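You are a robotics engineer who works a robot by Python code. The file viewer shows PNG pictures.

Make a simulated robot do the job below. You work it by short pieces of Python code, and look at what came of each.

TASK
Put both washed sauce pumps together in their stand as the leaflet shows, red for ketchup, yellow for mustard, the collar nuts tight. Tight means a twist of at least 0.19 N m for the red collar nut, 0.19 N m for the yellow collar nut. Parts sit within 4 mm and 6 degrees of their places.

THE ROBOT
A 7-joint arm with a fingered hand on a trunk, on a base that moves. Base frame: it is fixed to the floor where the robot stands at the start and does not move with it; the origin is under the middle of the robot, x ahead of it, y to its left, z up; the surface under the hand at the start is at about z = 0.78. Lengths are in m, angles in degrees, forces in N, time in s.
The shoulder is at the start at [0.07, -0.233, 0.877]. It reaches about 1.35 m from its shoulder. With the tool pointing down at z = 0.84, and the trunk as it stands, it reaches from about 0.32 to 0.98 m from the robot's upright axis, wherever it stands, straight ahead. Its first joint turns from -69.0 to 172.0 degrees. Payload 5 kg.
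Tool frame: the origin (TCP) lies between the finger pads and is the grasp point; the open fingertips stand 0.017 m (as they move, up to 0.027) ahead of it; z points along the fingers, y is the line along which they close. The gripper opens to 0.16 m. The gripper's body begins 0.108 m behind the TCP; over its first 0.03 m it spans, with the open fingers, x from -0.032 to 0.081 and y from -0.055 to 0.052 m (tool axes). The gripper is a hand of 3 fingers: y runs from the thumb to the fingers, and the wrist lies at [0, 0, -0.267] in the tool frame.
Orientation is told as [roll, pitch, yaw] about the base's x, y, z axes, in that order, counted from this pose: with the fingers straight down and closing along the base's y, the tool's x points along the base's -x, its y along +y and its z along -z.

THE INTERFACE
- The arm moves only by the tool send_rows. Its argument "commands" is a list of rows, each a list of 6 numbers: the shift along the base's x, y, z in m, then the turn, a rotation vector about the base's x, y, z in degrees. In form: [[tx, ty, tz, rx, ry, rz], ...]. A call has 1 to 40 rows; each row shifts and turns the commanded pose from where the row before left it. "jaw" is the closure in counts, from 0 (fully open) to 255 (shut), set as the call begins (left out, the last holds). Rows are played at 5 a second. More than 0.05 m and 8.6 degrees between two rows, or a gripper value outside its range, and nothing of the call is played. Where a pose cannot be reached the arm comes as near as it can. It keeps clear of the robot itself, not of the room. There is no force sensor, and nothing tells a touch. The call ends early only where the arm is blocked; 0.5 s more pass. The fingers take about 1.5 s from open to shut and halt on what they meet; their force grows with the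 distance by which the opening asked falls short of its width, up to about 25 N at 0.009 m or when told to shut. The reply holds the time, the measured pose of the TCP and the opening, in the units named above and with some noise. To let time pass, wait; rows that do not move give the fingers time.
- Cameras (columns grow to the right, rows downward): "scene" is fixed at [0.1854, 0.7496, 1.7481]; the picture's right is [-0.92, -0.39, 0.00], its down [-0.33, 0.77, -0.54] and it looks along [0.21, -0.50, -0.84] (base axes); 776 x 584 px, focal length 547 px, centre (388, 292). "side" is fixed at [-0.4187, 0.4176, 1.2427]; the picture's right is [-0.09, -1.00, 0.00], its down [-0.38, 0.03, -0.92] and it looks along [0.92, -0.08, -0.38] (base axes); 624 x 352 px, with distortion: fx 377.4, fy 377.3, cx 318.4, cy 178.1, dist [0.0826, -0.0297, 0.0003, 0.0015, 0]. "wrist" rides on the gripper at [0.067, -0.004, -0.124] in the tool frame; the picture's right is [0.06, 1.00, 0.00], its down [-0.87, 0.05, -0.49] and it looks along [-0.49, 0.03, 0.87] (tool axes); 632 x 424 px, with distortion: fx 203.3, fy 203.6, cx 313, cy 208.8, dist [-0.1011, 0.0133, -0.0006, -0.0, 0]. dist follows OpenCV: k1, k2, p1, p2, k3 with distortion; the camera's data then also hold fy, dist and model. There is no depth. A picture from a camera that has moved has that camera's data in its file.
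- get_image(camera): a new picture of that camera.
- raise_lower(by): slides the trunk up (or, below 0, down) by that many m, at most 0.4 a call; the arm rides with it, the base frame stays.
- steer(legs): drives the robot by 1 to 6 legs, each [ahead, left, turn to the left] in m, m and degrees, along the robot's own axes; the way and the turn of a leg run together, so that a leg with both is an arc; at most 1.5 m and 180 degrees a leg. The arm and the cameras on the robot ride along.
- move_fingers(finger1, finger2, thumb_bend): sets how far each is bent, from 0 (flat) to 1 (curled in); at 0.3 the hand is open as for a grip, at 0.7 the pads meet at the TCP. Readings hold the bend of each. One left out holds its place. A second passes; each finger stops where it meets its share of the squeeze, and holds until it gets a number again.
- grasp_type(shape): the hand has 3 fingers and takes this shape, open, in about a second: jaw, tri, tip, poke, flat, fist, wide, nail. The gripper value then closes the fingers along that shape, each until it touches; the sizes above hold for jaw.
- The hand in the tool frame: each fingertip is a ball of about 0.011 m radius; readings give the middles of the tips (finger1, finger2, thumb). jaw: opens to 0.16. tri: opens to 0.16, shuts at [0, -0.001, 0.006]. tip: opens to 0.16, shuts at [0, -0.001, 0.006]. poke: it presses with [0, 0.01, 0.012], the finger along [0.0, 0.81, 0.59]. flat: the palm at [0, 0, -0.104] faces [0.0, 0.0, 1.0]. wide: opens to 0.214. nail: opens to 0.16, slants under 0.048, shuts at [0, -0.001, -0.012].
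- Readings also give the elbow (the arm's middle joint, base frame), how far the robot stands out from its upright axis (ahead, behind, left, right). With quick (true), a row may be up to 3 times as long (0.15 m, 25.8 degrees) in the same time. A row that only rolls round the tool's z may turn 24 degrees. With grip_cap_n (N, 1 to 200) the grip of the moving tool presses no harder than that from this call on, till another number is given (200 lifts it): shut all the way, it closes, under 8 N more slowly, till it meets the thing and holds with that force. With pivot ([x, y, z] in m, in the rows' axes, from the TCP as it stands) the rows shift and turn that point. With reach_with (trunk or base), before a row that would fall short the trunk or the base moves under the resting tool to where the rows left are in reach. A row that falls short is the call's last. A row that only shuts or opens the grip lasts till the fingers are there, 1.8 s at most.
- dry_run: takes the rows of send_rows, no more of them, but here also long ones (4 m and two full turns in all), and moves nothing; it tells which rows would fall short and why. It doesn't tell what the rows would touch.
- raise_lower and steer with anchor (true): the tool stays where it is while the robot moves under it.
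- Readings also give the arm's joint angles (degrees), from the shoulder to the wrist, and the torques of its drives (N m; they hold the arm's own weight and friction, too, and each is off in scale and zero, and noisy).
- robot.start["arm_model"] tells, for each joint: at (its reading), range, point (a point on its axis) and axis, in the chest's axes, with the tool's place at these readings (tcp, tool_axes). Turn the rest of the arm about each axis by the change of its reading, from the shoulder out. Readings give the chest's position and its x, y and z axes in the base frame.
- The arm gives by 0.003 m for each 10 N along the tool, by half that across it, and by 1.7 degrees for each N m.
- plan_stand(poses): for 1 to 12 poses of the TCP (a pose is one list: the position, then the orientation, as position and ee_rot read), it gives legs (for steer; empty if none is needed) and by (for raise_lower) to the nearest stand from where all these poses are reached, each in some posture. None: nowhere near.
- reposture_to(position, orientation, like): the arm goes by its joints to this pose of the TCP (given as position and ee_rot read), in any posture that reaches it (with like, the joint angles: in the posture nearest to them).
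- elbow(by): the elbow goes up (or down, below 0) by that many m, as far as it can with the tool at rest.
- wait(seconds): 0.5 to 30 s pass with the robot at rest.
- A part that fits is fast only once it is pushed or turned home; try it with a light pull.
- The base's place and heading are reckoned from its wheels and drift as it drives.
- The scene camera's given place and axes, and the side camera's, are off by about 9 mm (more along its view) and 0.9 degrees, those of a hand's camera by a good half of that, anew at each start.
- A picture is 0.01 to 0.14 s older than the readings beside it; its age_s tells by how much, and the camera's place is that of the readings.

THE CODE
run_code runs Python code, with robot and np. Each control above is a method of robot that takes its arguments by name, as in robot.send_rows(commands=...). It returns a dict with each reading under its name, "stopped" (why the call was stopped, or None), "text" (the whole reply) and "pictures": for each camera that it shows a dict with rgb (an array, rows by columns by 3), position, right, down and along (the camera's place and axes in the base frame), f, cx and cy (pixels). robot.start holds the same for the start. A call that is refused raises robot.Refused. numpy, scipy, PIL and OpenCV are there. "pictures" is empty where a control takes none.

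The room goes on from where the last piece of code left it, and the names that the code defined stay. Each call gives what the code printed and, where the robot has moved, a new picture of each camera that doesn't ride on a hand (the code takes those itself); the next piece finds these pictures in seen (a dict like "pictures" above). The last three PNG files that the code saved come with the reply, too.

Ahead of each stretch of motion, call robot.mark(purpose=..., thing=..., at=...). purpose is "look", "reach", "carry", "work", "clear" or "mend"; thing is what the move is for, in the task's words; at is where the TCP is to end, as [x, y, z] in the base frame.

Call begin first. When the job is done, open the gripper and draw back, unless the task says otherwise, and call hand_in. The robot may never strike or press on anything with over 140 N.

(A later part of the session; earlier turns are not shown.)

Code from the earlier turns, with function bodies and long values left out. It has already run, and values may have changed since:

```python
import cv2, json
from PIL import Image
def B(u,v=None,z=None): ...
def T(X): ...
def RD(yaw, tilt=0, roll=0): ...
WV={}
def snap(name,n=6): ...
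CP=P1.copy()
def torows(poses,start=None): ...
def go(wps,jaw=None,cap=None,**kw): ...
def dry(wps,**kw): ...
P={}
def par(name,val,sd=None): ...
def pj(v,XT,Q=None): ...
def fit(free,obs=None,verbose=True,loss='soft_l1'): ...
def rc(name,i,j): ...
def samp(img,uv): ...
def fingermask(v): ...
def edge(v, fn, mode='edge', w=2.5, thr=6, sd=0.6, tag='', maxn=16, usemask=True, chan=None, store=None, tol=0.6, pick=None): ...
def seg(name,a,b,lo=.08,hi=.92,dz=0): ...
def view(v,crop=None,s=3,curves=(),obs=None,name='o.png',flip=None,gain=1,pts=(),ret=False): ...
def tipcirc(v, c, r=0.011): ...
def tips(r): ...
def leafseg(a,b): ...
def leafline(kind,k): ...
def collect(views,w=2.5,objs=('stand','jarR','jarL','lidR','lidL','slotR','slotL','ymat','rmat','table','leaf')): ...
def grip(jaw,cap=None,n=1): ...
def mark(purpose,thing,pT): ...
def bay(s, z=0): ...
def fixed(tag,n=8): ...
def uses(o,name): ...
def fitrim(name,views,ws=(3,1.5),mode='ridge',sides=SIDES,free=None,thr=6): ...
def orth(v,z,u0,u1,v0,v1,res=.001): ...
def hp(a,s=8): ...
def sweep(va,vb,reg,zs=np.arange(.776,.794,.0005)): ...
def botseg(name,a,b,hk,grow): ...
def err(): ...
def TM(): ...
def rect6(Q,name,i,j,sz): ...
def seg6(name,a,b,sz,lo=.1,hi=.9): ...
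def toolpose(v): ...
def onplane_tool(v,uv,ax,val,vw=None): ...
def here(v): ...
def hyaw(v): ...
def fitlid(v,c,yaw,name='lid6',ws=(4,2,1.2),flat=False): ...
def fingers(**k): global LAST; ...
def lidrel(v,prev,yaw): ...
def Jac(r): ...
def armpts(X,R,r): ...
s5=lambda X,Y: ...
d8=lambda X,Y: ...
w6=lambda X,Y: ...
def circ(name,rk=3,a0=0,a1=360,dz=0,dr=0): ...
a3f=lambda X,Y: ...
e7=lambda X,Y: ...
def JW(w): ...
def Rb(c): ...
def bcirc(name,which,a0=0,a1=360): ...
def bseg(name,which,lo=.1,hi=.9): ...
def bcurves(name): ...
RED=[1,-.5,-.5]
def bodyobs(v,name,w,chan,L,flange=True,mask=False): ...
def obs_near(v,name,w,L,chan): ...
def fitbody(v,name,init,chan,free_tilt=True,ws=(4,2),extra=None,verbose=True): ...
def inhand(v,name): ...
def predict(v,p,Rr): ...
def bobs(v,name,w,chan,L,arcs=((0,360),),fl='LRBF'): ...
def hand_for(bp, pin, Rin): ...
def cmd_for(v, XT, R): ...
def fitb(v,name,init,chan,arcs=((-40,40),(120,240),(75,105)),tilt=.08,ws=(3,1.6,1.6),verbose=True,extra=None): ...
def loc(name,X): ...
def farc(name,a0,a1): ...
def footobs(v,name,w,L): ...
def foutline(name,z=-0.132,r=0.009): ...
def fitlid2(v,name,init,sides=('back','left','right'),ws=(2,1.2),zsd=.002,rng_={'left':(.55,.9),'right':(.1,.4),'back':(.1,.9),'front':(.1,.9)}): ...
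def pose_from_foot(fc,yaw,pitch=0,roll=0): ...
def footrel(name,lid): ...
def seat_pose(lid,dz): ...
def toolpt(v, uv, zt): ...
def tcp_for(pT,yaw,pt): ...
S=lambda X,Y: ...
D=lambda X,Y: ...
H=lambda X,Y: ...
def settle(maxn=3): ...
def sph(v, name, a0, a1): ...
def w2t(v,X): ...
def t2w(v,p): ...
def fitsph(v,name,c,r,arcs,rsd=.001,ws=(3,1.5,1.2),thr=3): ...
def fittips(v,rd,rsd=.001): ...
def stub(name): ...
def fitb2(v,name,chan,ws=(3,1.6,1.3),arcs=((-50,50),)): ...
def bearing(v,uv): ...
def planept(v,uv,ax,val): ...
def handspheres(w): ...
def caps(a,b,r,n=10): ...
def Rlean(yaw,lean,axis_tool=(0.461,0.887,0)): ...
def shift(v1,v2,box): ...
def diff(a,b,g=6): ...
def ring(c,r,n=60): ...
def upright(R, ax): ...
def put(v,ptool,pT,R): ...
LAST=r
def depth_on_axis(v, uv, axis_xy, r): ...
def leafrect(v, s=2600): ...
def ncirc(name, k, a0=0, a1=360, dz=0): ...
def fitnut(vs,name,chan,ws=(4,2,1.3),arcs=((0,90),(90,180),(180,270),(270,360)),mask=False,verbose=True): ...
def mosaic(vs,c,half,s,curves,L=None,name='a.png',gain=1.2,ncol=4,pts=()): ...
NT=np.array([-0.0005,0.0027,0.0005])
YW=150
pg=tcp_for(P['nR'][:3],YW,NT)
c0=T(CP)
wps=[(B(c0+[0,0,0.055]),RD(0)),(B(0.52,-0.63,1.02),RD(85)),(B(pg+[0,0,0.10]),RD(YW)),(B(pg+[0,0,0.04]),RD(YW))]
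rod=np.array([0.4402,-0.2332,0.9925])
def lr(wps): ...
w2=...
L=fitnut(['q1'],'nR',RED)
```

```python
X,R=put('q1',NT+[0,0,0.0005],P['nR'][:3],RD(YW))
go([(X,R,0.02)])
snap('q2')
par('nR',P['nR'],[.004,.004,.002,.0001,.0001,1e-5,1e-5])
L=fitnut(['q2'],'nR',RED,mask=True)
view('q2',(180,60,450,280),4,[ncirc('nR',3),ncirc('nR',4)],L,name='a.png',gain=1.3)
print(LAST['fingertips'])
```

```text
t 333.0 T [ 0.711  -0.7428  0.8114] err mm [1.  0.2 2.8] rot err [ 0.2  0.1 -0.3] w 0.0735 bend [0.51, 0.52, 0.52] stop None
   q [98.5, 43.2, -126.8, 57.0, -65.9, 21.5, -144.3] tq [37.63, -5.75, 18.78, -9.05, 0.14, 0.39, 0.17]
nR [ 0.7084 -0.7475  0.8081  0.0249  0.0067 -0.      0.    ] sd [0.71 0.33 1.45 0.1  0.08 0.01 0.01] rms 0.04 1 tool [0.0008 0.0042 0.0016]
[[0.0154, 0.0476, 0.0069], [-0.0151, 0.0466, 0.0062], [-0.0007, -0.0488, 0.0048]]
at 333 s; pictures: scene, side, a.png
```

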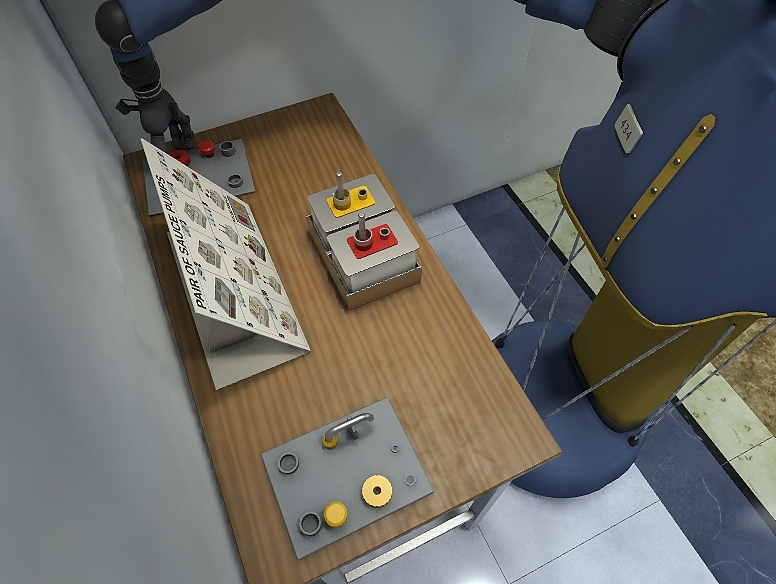

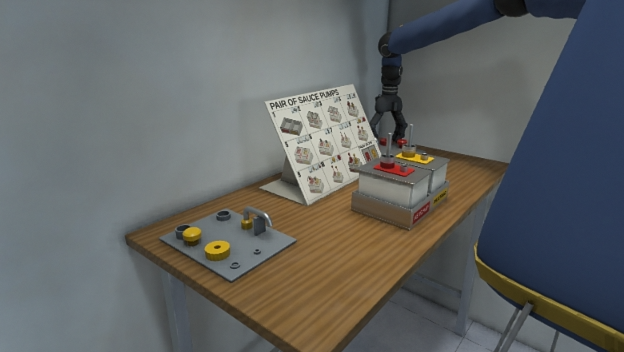

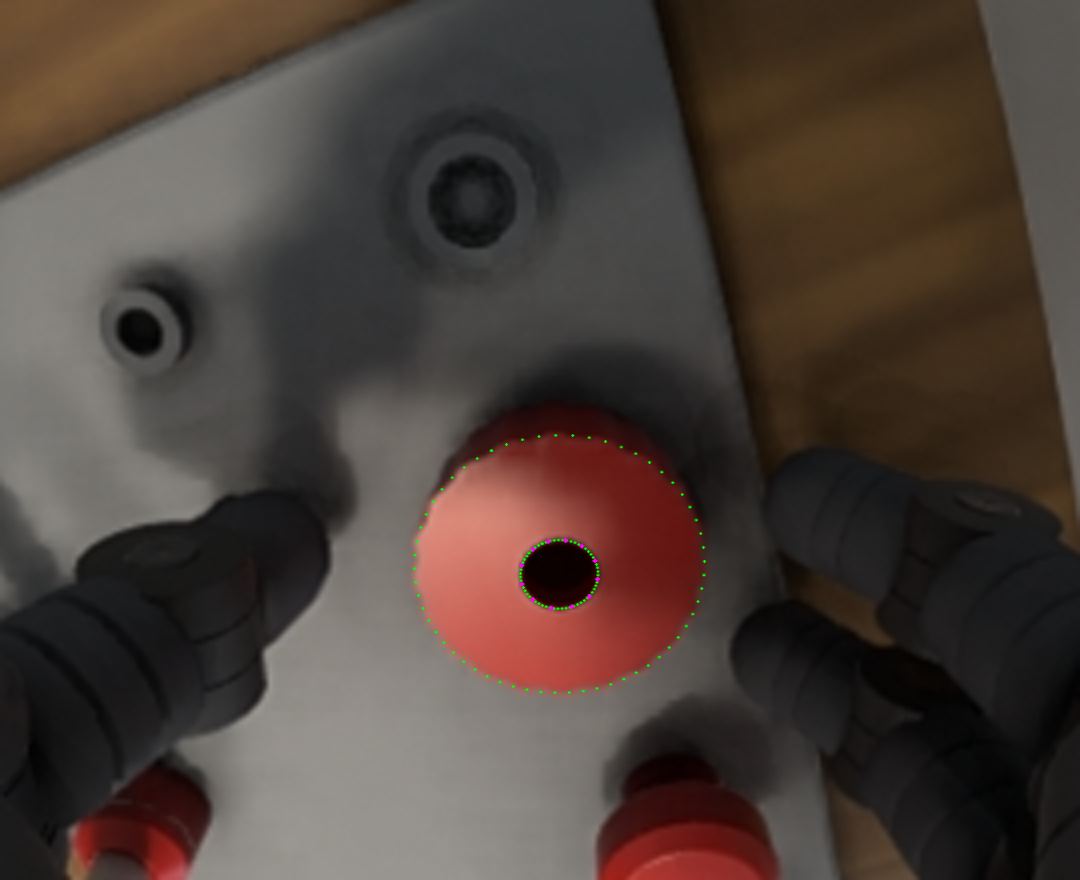

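```python
par('nR',P['nR'],[.004,.004,.003,.00005,.0001,1e-5,1e-5])
L=fitnut(['q2'],'nR',RED,mask=False); print(here('q2'),T(CP))
p=w2t('q2',P['nR'][:3])
if p[2]>0.0015:
    X,R=put('q2',NT,P['nR'][:3],RD(YW)); go([(X,R,0.01)],jaw=JW(0.056))
grip(255,20); settle()
snap('q3')
par('nR',P['nR'],[.004,.004,.003,.00005,.0001,.03,.03])
L=fitnut(['q3'],'nR',RED,mask=False)
view('q3',(230,110,410,280),6,[ncirc('nR',3),ncirc('nR',4)],L,name='a.png',gain=1.5)
```

```text
nR [ 0.7082 -0.7474  0.8076  0.0249  0.0067  0.      0.    ] sd [0.25 0.13 0.51 0.05 0.06 0.01 0.01] rms 0.14 5 tool [0.0006 0.0042 0.0021]
[ 0.7098 -0.7434  0.8097] [ 0.7101 -0.743   0.8086]
t 334.3 T [ 0.71   -0.7449  0.8088] err mm [-0.2 -0.1  1.8] rot err [ 0.1 -0.1  0.2] w 0.056 bend [0.56, 0.56, 0.56] stop None
   q [98.4, 42.9, -127.1, 56.6, -65.9, 21.5, -144.8] tq [38.23, -6.33, 19.22, -8.23, 0.0, 0.31, 0.27]
t 335.4 T [ 0.7106 -0.7449  0.8087] err mm [ 0.4 -0.1  1.7] rot err [0.1 0.1 0.2] w 0.041 bend [0.6, 0.59, 0.6] stop None
   q [98.3, 42.8, -127.2, 56.5, -65.9, 21.6, -144.9] tq [38.11, -6.15, 18.58, -8.41, 0.02, 0.22, 0.29]
   tips [[0.0149, 0.0312, 0.0059], [-0.0142, 0.0321, 0.006], [-0.0008, -0.0306, 0.0037]]
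   settle 0.0407 [[0.0149, 0.0312, 0.0059], [-0.0152, 0.0305, 0.0058], [0.0001, -0.0305, 0.0038]] [ 0.3 -0.1  1.8]
   settle 0.0407 [[0.0149, 0.0312, 0.0059], [-0.0152, 0.0305, 0.0058], [0.0001, -0.0305, 0.0038]] [ 0.3 -0.1  1.8]
nR [ 0.709  -0.7486  0.8087  0.0249  0.0067  0.0071  0.0146] sd [ 0.34  0.17  0.7   0.05  0.06 15.01 14.52] rms 0.16 5 tool [-0.0004  0.0037 -0.0004]
at 336 s; pictures: scene, side, a.png
```

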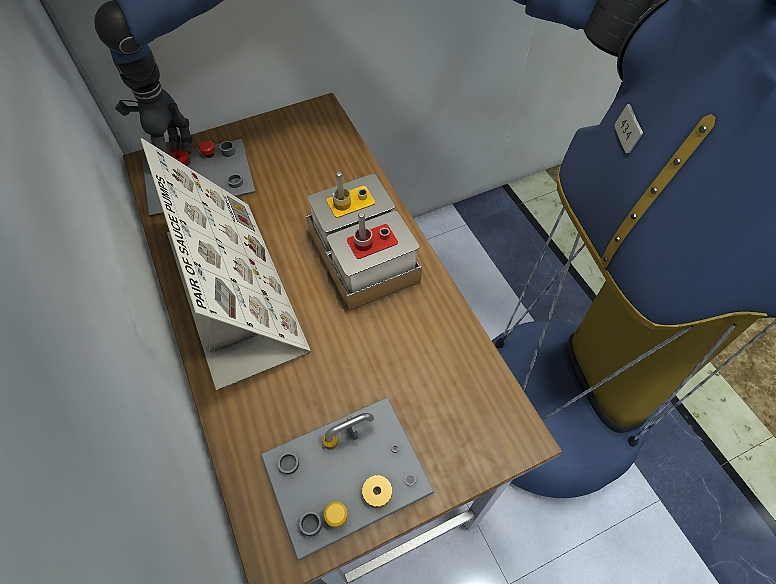

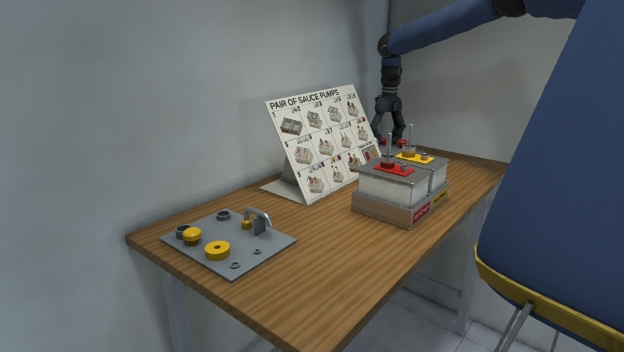

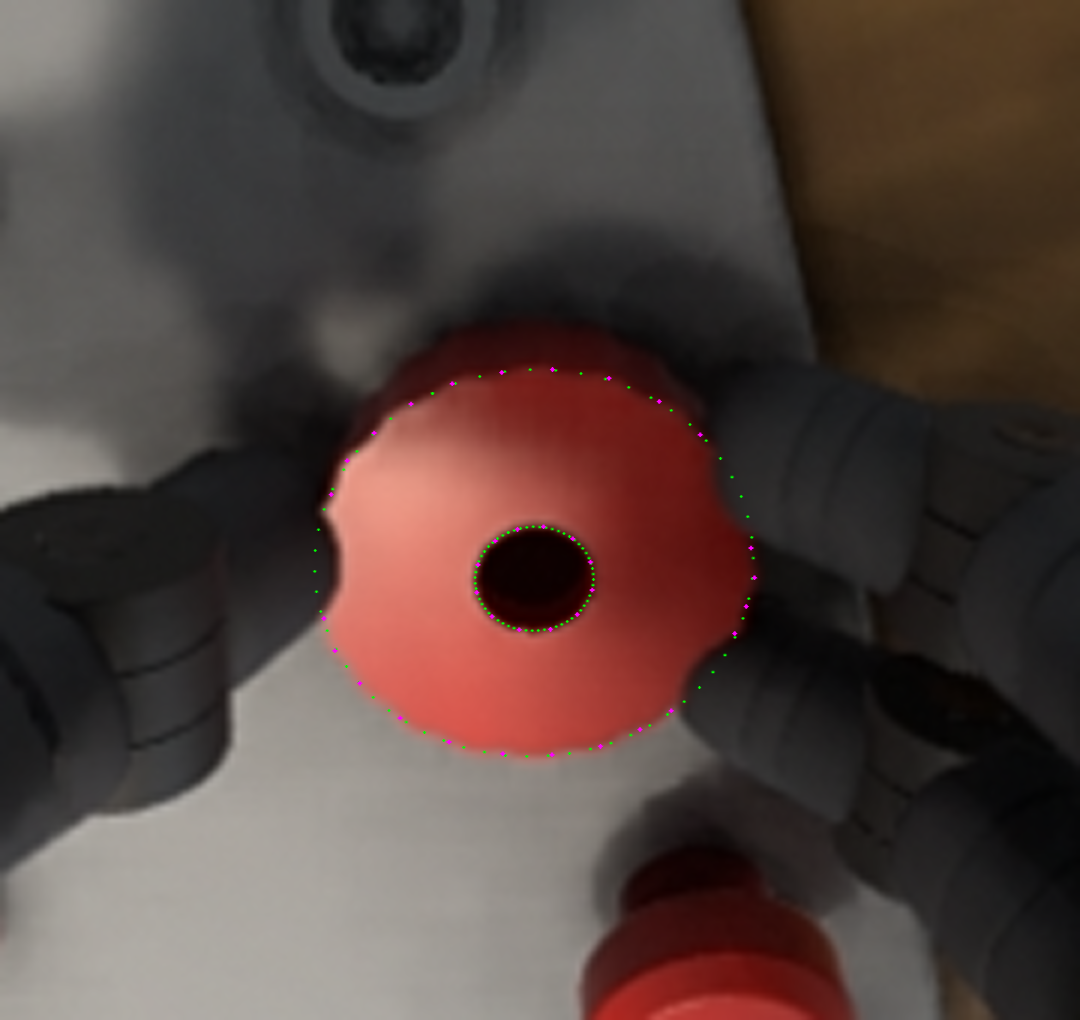

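```python
rodK=np.array([0.4402,-0.2332,0.9925]); rodY=np.array([0.4353,-0.3462,0.9913])
mark('carry','red collar nut',[0.4392,-0.2326,0.945])
go([(CP+[0,0,0.06],None,0.025)])
snap('q4')
def nutfit(v,vprev,name,chan=None,tilt=.03):
    # start from the place that the nut had in the hand in view vprev
    p=w2t(vprev,P[name][:3]); par(name,np.r_[t2w(v,p),P[name][3:5],0,0],[.004,.004,.003,.00005,.0001,tilt,tilt])
    return fitnut([v],name,chan,ws=(2.5,1.5,1.2))
L=nutfit('q4','q3','nR')
print(shift('q3','q4',(300,185,340,225)))
view('q4',(230,110,410,280),6,[ncirc('nR',3),ncirc('nR',4)],L,name='a.png',gain=1.5)
```

```text
t 337.4 T [ 0.7103 -0.7441  0.8686] err mm [0.1 0.7 1.6] rot err [ 0.1 -0.1  0.1] w 0.041 bend [0.6, 0.6, 0.6] stop None
   q [103.0, 43.7, -127.1, 58.7, -70.0, 21.9, -145.4] tq [37.81, -10.18, 19.92, -9.35, -0.07, 0.32, 0.13]
nR [ 0.7074 -0.7476  0.8692  0.0249  0.0068 -0.0032  0.0116] sd [ 0.33  0.16  0.68  0.05  0.06 14.91 14.84] rms 0.19 5 tool [-0.0006  0.0037  0.0002]
(array([1.05, 6.99]), 0.635)
at 337 s; pictures: scene, side, a.png
```

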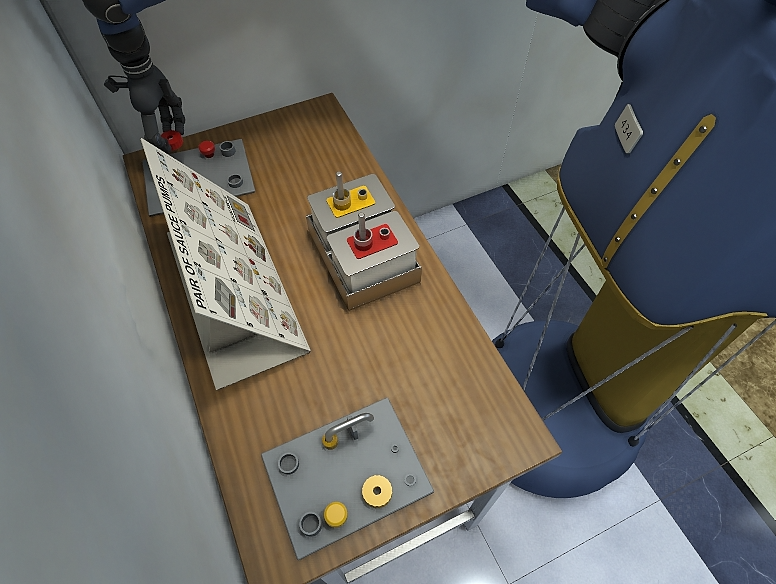

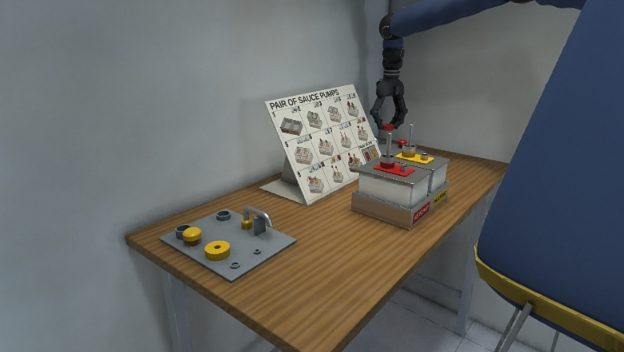

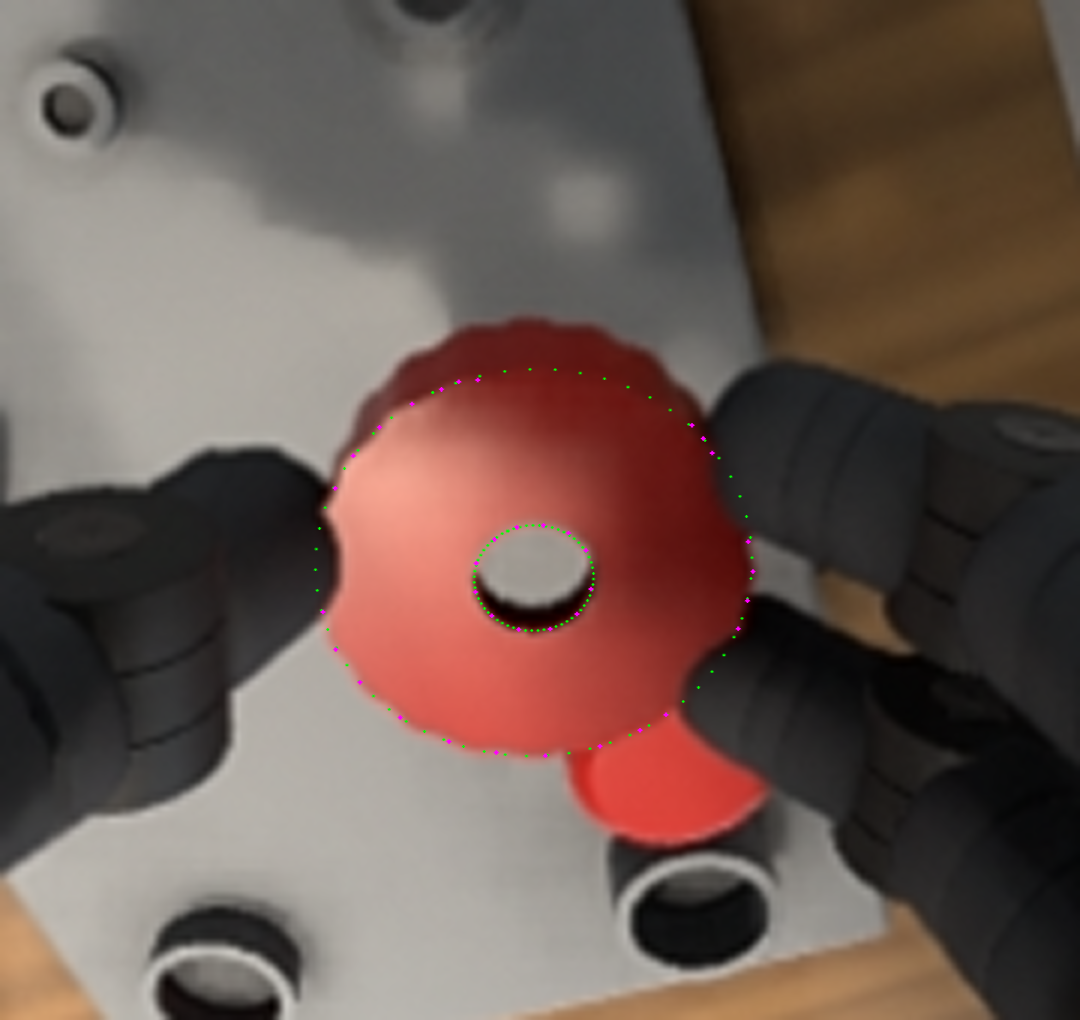

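```python
NH=np.array([-0.0006,0.0037,0.0001])
YK=238
ph=tcp_for(rodK+[-0.0007,-0.0007,0.028],YK,NH)
wps=[(B(T(CP)+[-0.02,0.005,0.07]),RD(155)),(B(0.52,-0.62,1.05),RD(175)),(B(ph+[0,0,0.035]),RD(YK-3)),(B(ph),RD(YK),0.015)]
dry(wps,blend=[0.04,0.1,0.025])
go(wps,blend=[0.04,0.1,0.025])
snap('q5'); fixed('q5')
L=nutfit('q5','q4','nR')
view('q5',(130,20,520,330),3,[ncirc('nR',3),ncirc('nR',4)]+bcurves('bR')+bcurves('bY')+[ring(rodY,.005,16),ring(rodK,.005,16)],L,name='a.png',gain=1.1)
mosaic(['Sq5','Dq5'],rodK,40,9,[ncirc('nR',3),ring(rodK,.006,16)],name='b.png')
```

```text
22 rows: every row is in reach
fingertips at the last pose, as now bent (base frame): [[0.492, 0.189, 1.016], [0.5, 0.16, 1.016], [0.437, 0.158, 1.018]]
t 342.1 T [ 0.4378 -0.2307  1.0211] err mm [1.1 0.7 0.5] rot err [ 0.1  0.3 -0.3] w 0.0408 bend [0.6, 0.6, 0.6] stop None
   q [125.3, 38.2, -118.6, 134.2, -67.6, 15.9, -156.6] tq [27.57, -11.79, 21.15, -6.19, 0.1, 0.3, 0.32]
nR [ 0.4404 -0.2326  1.0212  0.0249  0.0068 -0.0088 -0.0069] sd [ 0.18  0.36  0.72  0.05  0.06 14.49 15.18] rms 0.2 5 tool [-0.0003  0.0037 -0.0001]
at 342 s; pictures: scene, side, a.png, b.png
```

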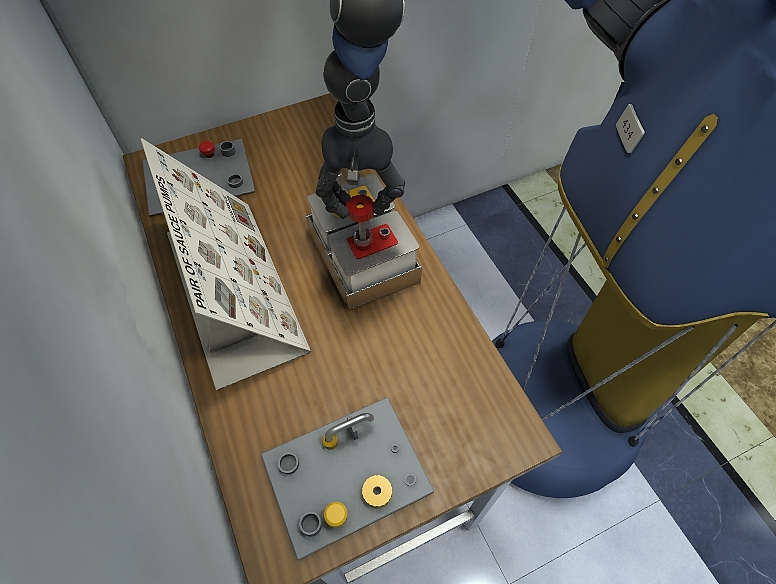

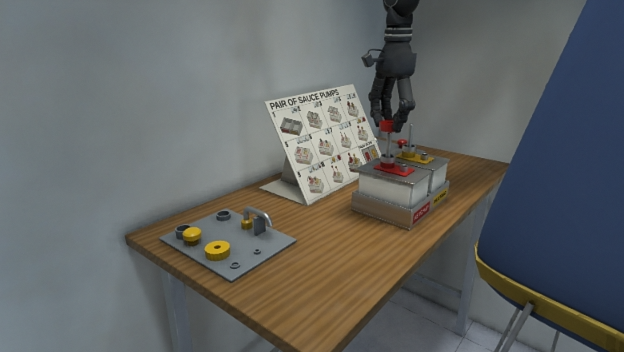

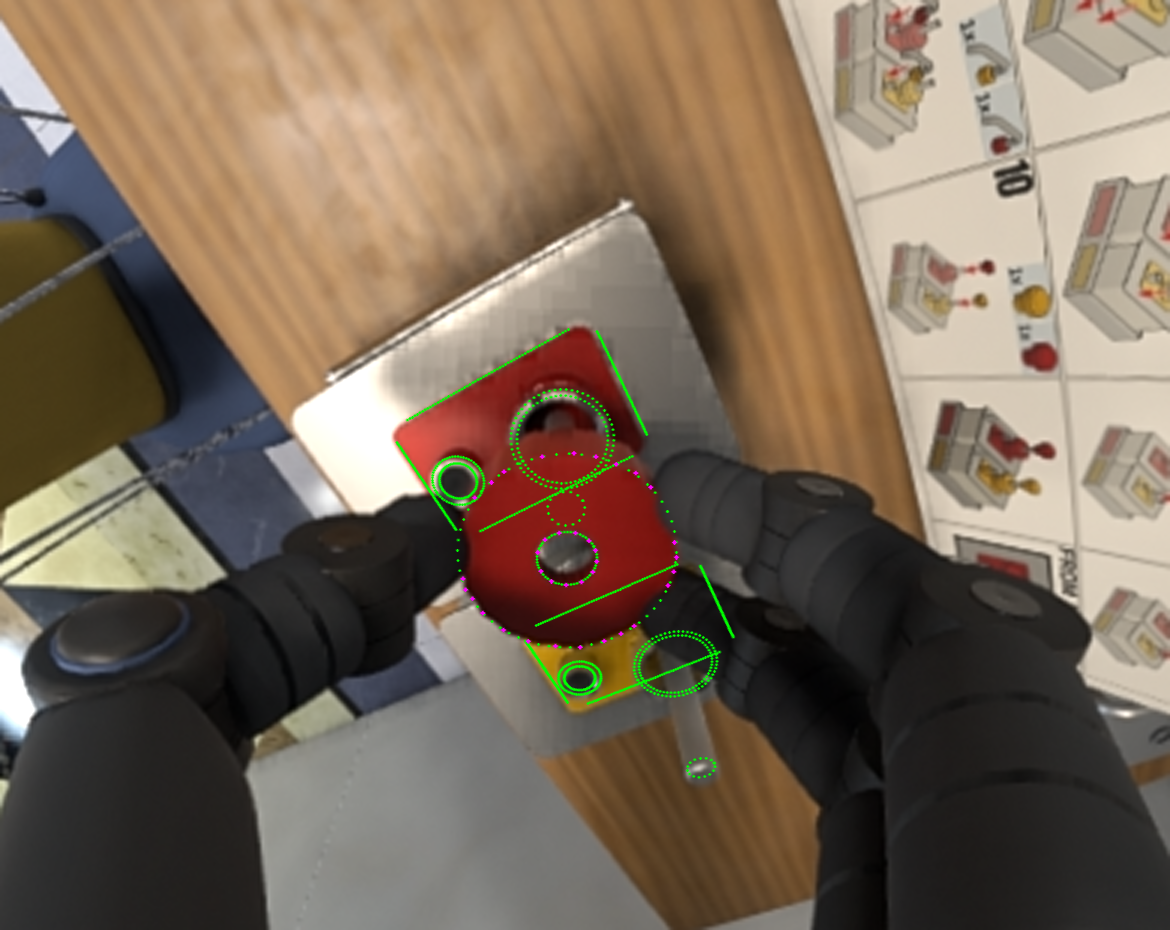

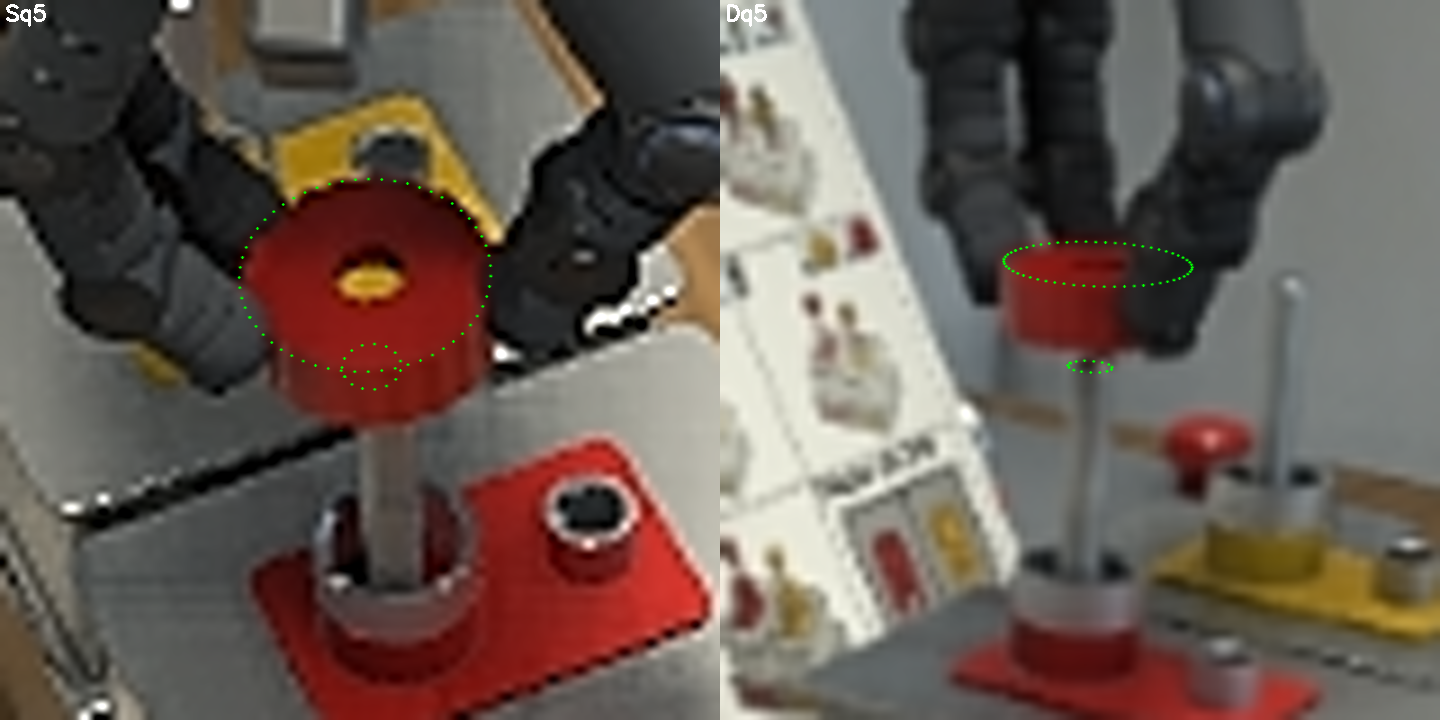

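```python
bR0=P['bR'].copy(); bY0=P['bY'].copy(); print(bR0,bY0)
def bodyfit(v,name,ref,chan,arcs,fl,ws=(2.5,1.6,1.3),stubarc=(0,360),zsd=.0012):
    par(name,np.r_[ref[:4],0,0],[.003,.003,zsd,.01,1e-4,1e-4])
    for w in ws:
        L=[]
        for a0,a1 in arcs:
            edge(v,bcirc(name,'ni',a0,a1),'edge',w=min(w,1.3),store=L,usemask=False,sd=.4,thr=6,maxn=8)
            edge(v,bcirc(name,'no',a0,a1),'edge',w=min(w,1.3),store=L,usemask=False,sd=.4,thr=6,maxn=8)
        if stubarc: edge(v,bcirc(name,'sm',*stubarc),'ridge',w=w+.3,store=L,usemask=False,thr=3,maxn=8)
        for k,t0,t1 in fl:
            f=bseg(name,k); edge(v,(lambda Q,t,f=f,t0=t0,t1=t1:f(Q,t0+(t1-t0)*t)),w=w+.3,store=L,chan=chan,thr=8,usemask=False,maxn=5,sd=.4)
        SD,pr=fit([name],L,loss='cauchy',verbose=False)
    print(name,P[name][:3].round(4),np.degrees(P[name][3]).round(2),'d mm',((P[name][:3]-ref[:3])*1e3).round(1),'sd',(SD[name][:3]*1e3).round(2),'rms',round(float(np.sqrt(np.mean(np.concatenate(pr)**2))),2),len(L),'neck tool',w2t(v,P[name][:3]).round(4)); return L
for k in 'LRBF': print(k,bseg('bR',k)(P,np.array([0,1.])).round(4).tolist())
L=bodyfit('q5','bR',bR0,RED,[],[('R',0,1),('B',0,.7),('F',.0,.5),('L',0,0.01)])
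view('q5',(240,100,380,250),7,[ncirc('nR',3),ncirc('nR',4)]+bcurves('bR'),L,name='a.png',gain=1.2)
```

```text
[ 0.4394 -0.2331  0.934   3.1358 -0.     -0.    ] [ 0.4352 -0.3465  0.9326  3.1302  0.      0.    ]
L [[0.4569, -0.2615, 0.9032], [0.3838, -0.261, 0.9032]]
R [[0.4573, -0.2049, 0.9032], [0.3841, -0.2044, 0.9032]]
B [[0.4664, -0.2106, 0.9032], [0.4661, -0.2559, 0.9032]]
F [[0.3749, -0.21, 0.9032], [0.3747, -0.2553, 0.9032]]
bR [ 0.4374 -0.2336  0.9333] 179.62 d mm [-2.  -0.5 -0.7] sd [0.2  0.25 0.67] rms 0.23 4 neck tool [-0.0022  0.0021  0.0878]
at 342 s; pictures: a.png
```

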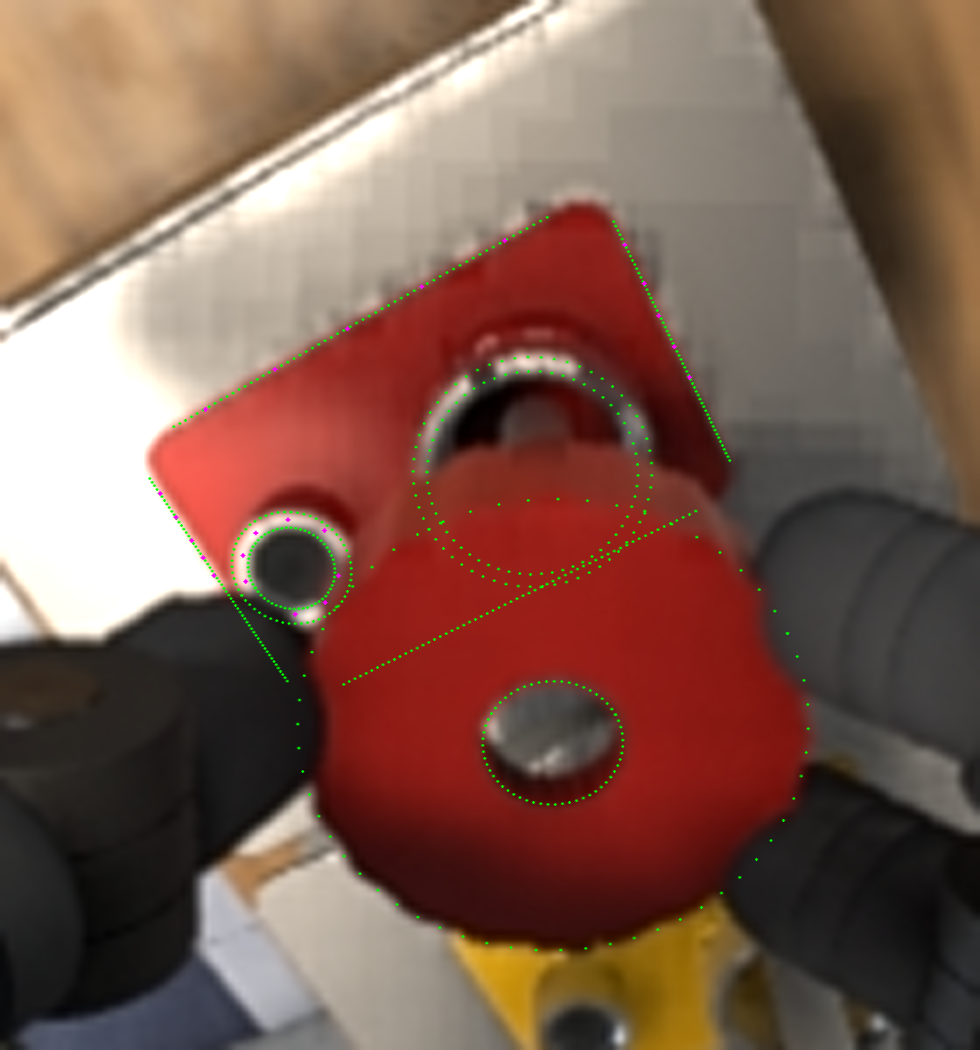

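```python
NH=np.array([-0.0004,0.0037,0.0])
rk=rodK+P['bR'][:3]-bR0[:3]; print(rk)
X,R=put('q5',NH,rk+[0,0,0.007],RD(YK))
go([(X,R,0.012)])
snap('q6'); fixed('q6')
L=nutfit('q6','q5','nR')
L=bodyfit('q6','bR',P['bR'].copy(),RED,[],[('R',0,1),('B',0,.6),('F',.0,.4)],stubarc=None)
rk=rodK+P['bR'][:3]-bR0[:3]; print(rk, w2t('q6',rk))
a=view('q6',(240,100,380,250),6,[ncirc('nR',3),ncirc('nR',4)]+bcurves('bR'),L,gain=1.2,ret=True)
b=view('q6',(304,190,334,220),30,[ncirc('nR',4),ncirc('nR',4,dz=-.005),ring(rk,.005,30)],gain=2.5,ret=True)
Image.fromarray(np.hstack([a,b])).save('a.png')
mosaic(['Sq6','Dq6'],rodK,40,9,[ncirc('nR',3),ring(rodK,.006,16)],name='b.png')
```

```text
[ 0.4382 -0.2337  0.9918]
t 343.6 T [ 0.4365 -0.2324  1.0004] err mm [1.9 0.1 2.1] rot err [ 0.3 -0.1  0.1] w 0.0408 bend [0.6, 0.6, 0.6] stop None
   q [123.3, 38.6, -119.2, 134.8, -66.9, 12.7, -157.0] tq [27.04, -11.48, 20.48, -5.85, 0.13, 0.31, 0.18]
nR [ 0.4395 -0.2349  1.0008  0.0249  0.0068 -0.0053  0.0035] sd [ 0.17  0.34  0.71  0.05  0.06 14.62 15.66] rms 0.18 5 tool [-0.0004  0.0038  0.    ]
bR [ 0.4381 -0.235   0.9337] 179.68 d mm [ 0.7 -1.4  0.3] sd [0.2  0.24 0.65] rms 0.24 3 neck tool [-0.0017  0.0024  0.0671]
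[ 0.4389 -0.2352  0.9922] [-0.001   0.0033  0.0086]
at 344 s; pictures: scene, side, a.png, b.png
```

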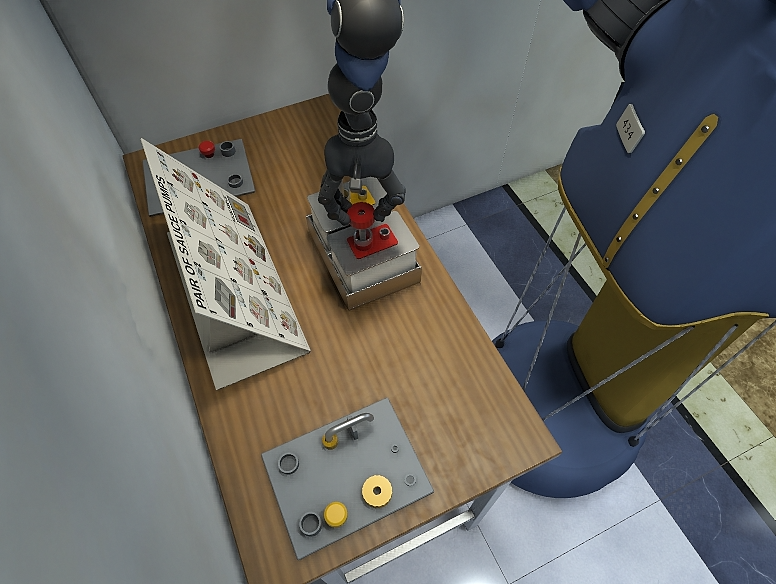

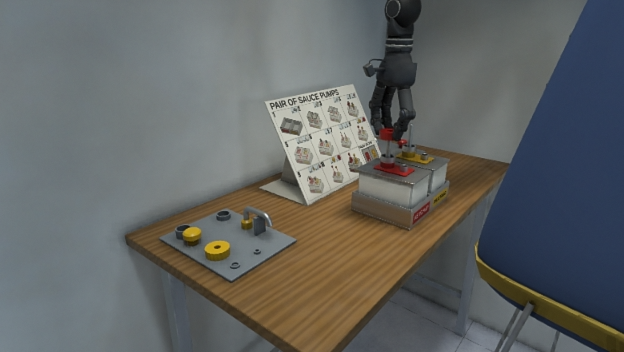

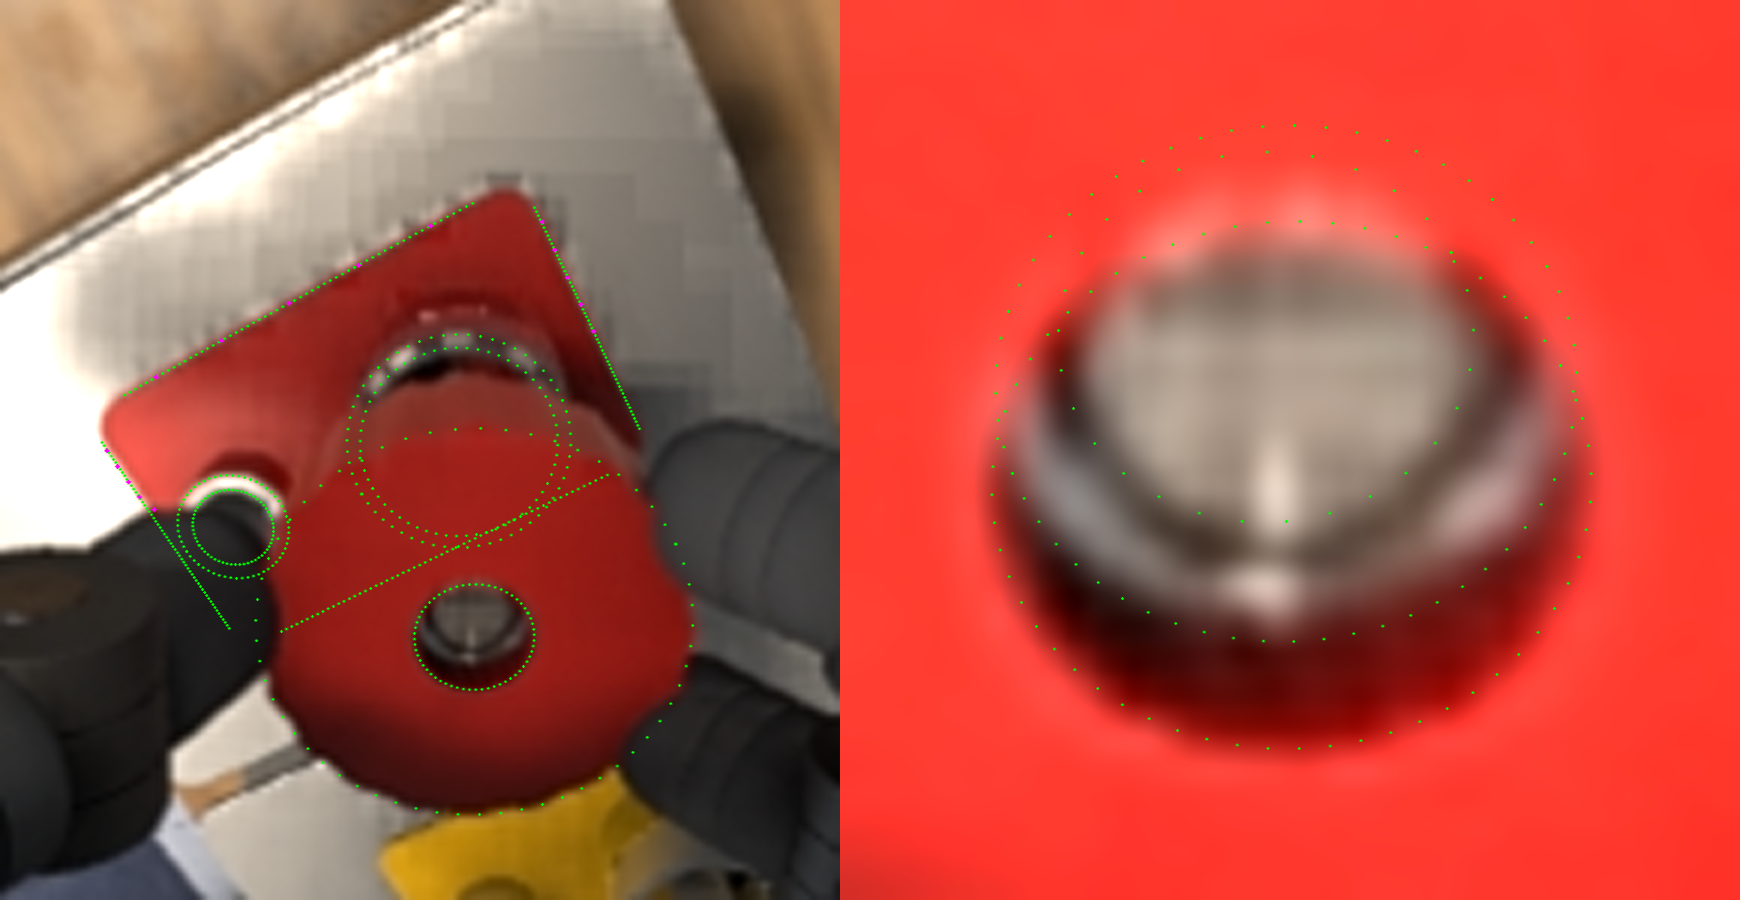

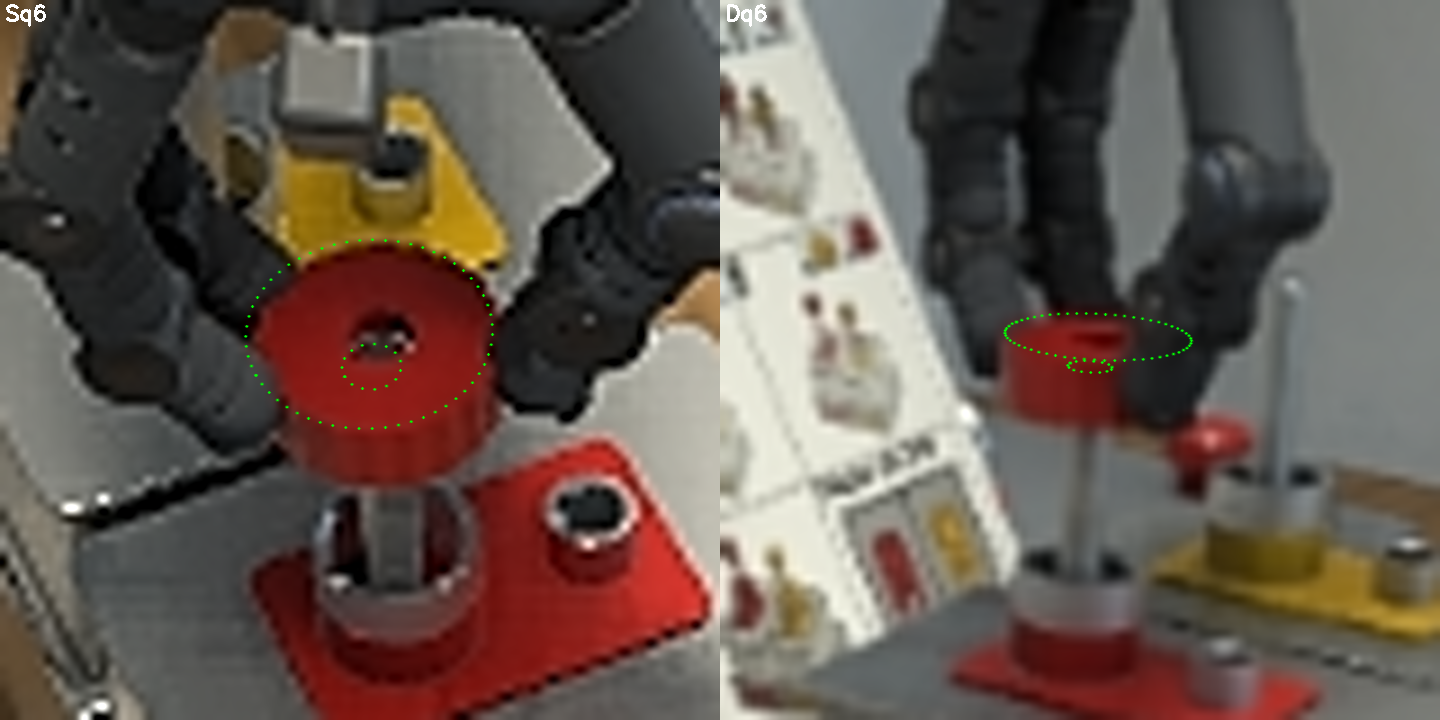

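```python
rk2=t2w('q6',[-0.0013,0.0033,0.0086])
X,R=put('q6',NH,np.r_[rk2[:2],0.9985],RD(YK))
go([(X,R,0.004),(X+[0,0,-0.014],R,0.005)],blend=0.001)
snap('q7')
L=nutfit('q7','q6','nR')
L=bodyfit('q7','bR',P['bR'].copy(),RED,[],[('R',0,1),('B',0,.5),('F',.0,.3)],stubarc=None)
rk=rodK+P['bR'][:3]-bR0[:3]; print(rk, w2t('q7',rk))
view('q7',(240,100,400,260),6,[ncirc('nR',3),ncirc('nR',4),ring(rk,.005,30)]+bcurves('bR'),L,gain=1.2,name='a.png')
```

```text
t 344.9 T [ 0.4363 -0.2322  0.9841] err mm [2.4 0.8 2.1] rot err [-0.   0.1 -0.3] w 0.0408 bend [0.6, 0.6, 0.6] stop None
   q [121.8, 38.3, -119.7, 134.7, -66.9, 11.1, -156.5] tq [27.84, -9.42, 21.27, -4.5, 0.01, 0.22, 0.25]
nR [ 0.4385 -0.2361  0.9847  0.0249  0.0069 -0.0093  0.0036] sd [ 0.18  0.34  0.69  0.05  0.07 13.98 15.93] rms 0.21 5 tool [-0.0002  0.0037 -0.0004]
bR [ 0.4378 -0.2349  0.934 ] 179.76 d mm [-0.3  0.1  0.3] sd [0.19 0.22 0.58] rms 0.04 3 neck tool [0.0007 0.0025 0.0503]
[ 0.4386 -0.235   0.9925] [ 0.0008  0.0032 -0.0082]
at 345 s; pictures: scene, side, a.png
```

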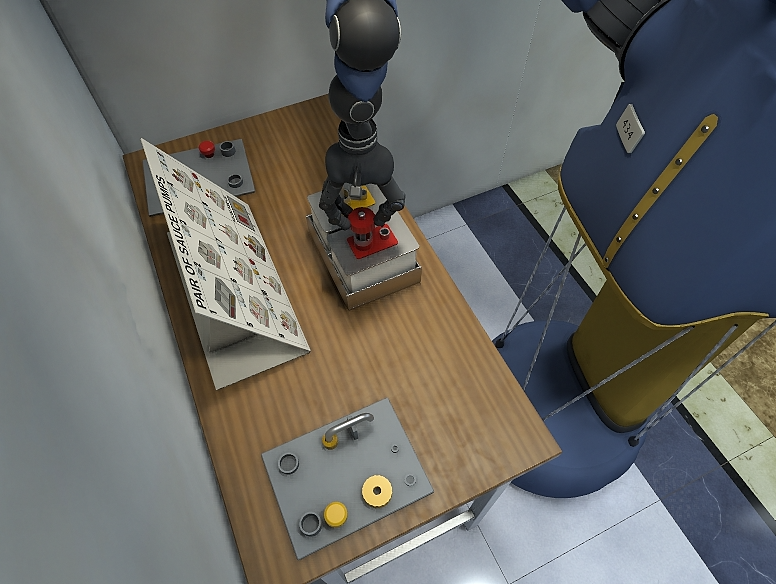

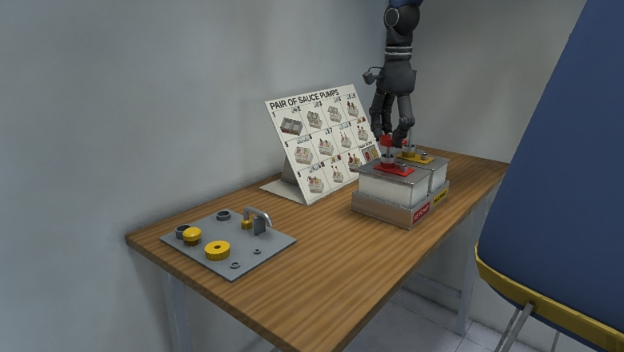

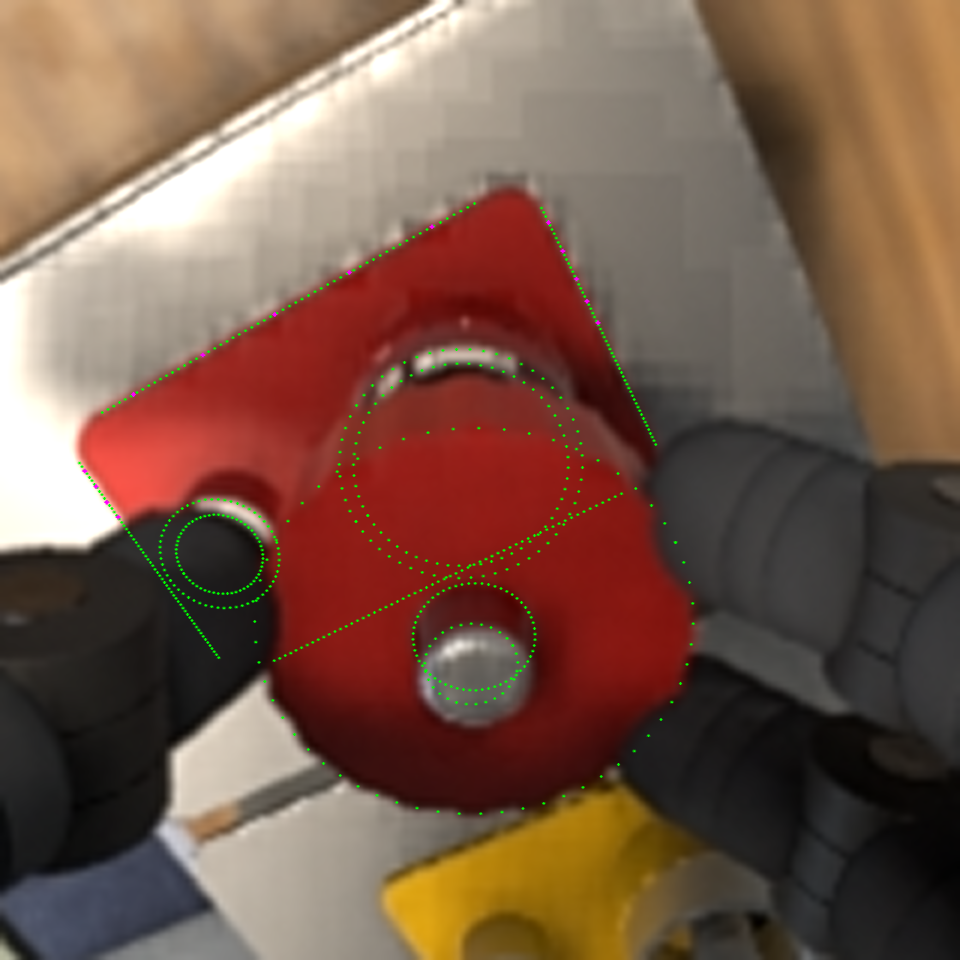

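```python
nk=P['bR'][:3].copy()
X,R=put('q7',NH,nk+[0.0002,-0.0001,0.0155],RD(YK))
go([(X+[0,0,0.007],R,0.012),(X,R,0.003)],blend=0)
def chk(v,vp,nut='nR',body='bR',chan=RED,fl=[('R',0,1),('B',0,.4),('F',.0,.2)],show=True,tag=None):
    snap(v); nutfit(v,vp,nut)
    L=bodyfit(v,body,P[body].copy(),chan,[],fl,stubarc=None)
    print('nut top over neck top mm',((P[nut][:3]-P[body][:3])*1e3).round(1),'here',here(v).round(4),'cmd',T(CP).round(4),'yaw',round(hyaw(v),1))
    if show: view(v,(220,90,420,290),5,[ncirc(nut,3),ncirc(nut,4)]+bcurves(body),L,gain=1.2,name='a.png')
chk('q8','q7'); fixed('q8')
mosaic(['Sq8','Dq8'],nk,32,11,[],name='b.png')
```

```text
t 346.1 T [ 0.4343 -0.2312  0.9535] err mm [0.8 0.5 6.4] rot err [-0.   0.1  0.1] w 0.0405 bend [0.6, 0.6, 0.6] stop None
   q [119.0, 37.6, -121.2, 134.5, -65.7, 7.3, -156.9] tq [24.98, -10.86, 17.49, -4.24, 0.84, 0.08, 0.17]
nR [ 0.4365 -0.2335  0.9539  0.0249  0.007   0.0036  0.0115] sd [ 0.17  0.33  0.68  0.05  0.07 13.91 16.01] rms 0.22 5 tool [ 0.0001  0.0035 -0.0012]
bR [ 0.4378 -0.2342  0.934 ] 179.71 d mm [ 0.   0.7 -0. ] sd [3.  0.3 1.2] rms 0.03 1 neck tool [0.0002 0.0049 0.0188]
nut top over neck top mm [-1.3  0.8 20. ] here [ 0.4335 -0.2317  0.9527] cmd [ 0.4334 -0.2316  0.9471] yaw -121.7
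at 346 s; pictures: scene, side, a.png, b.png
```

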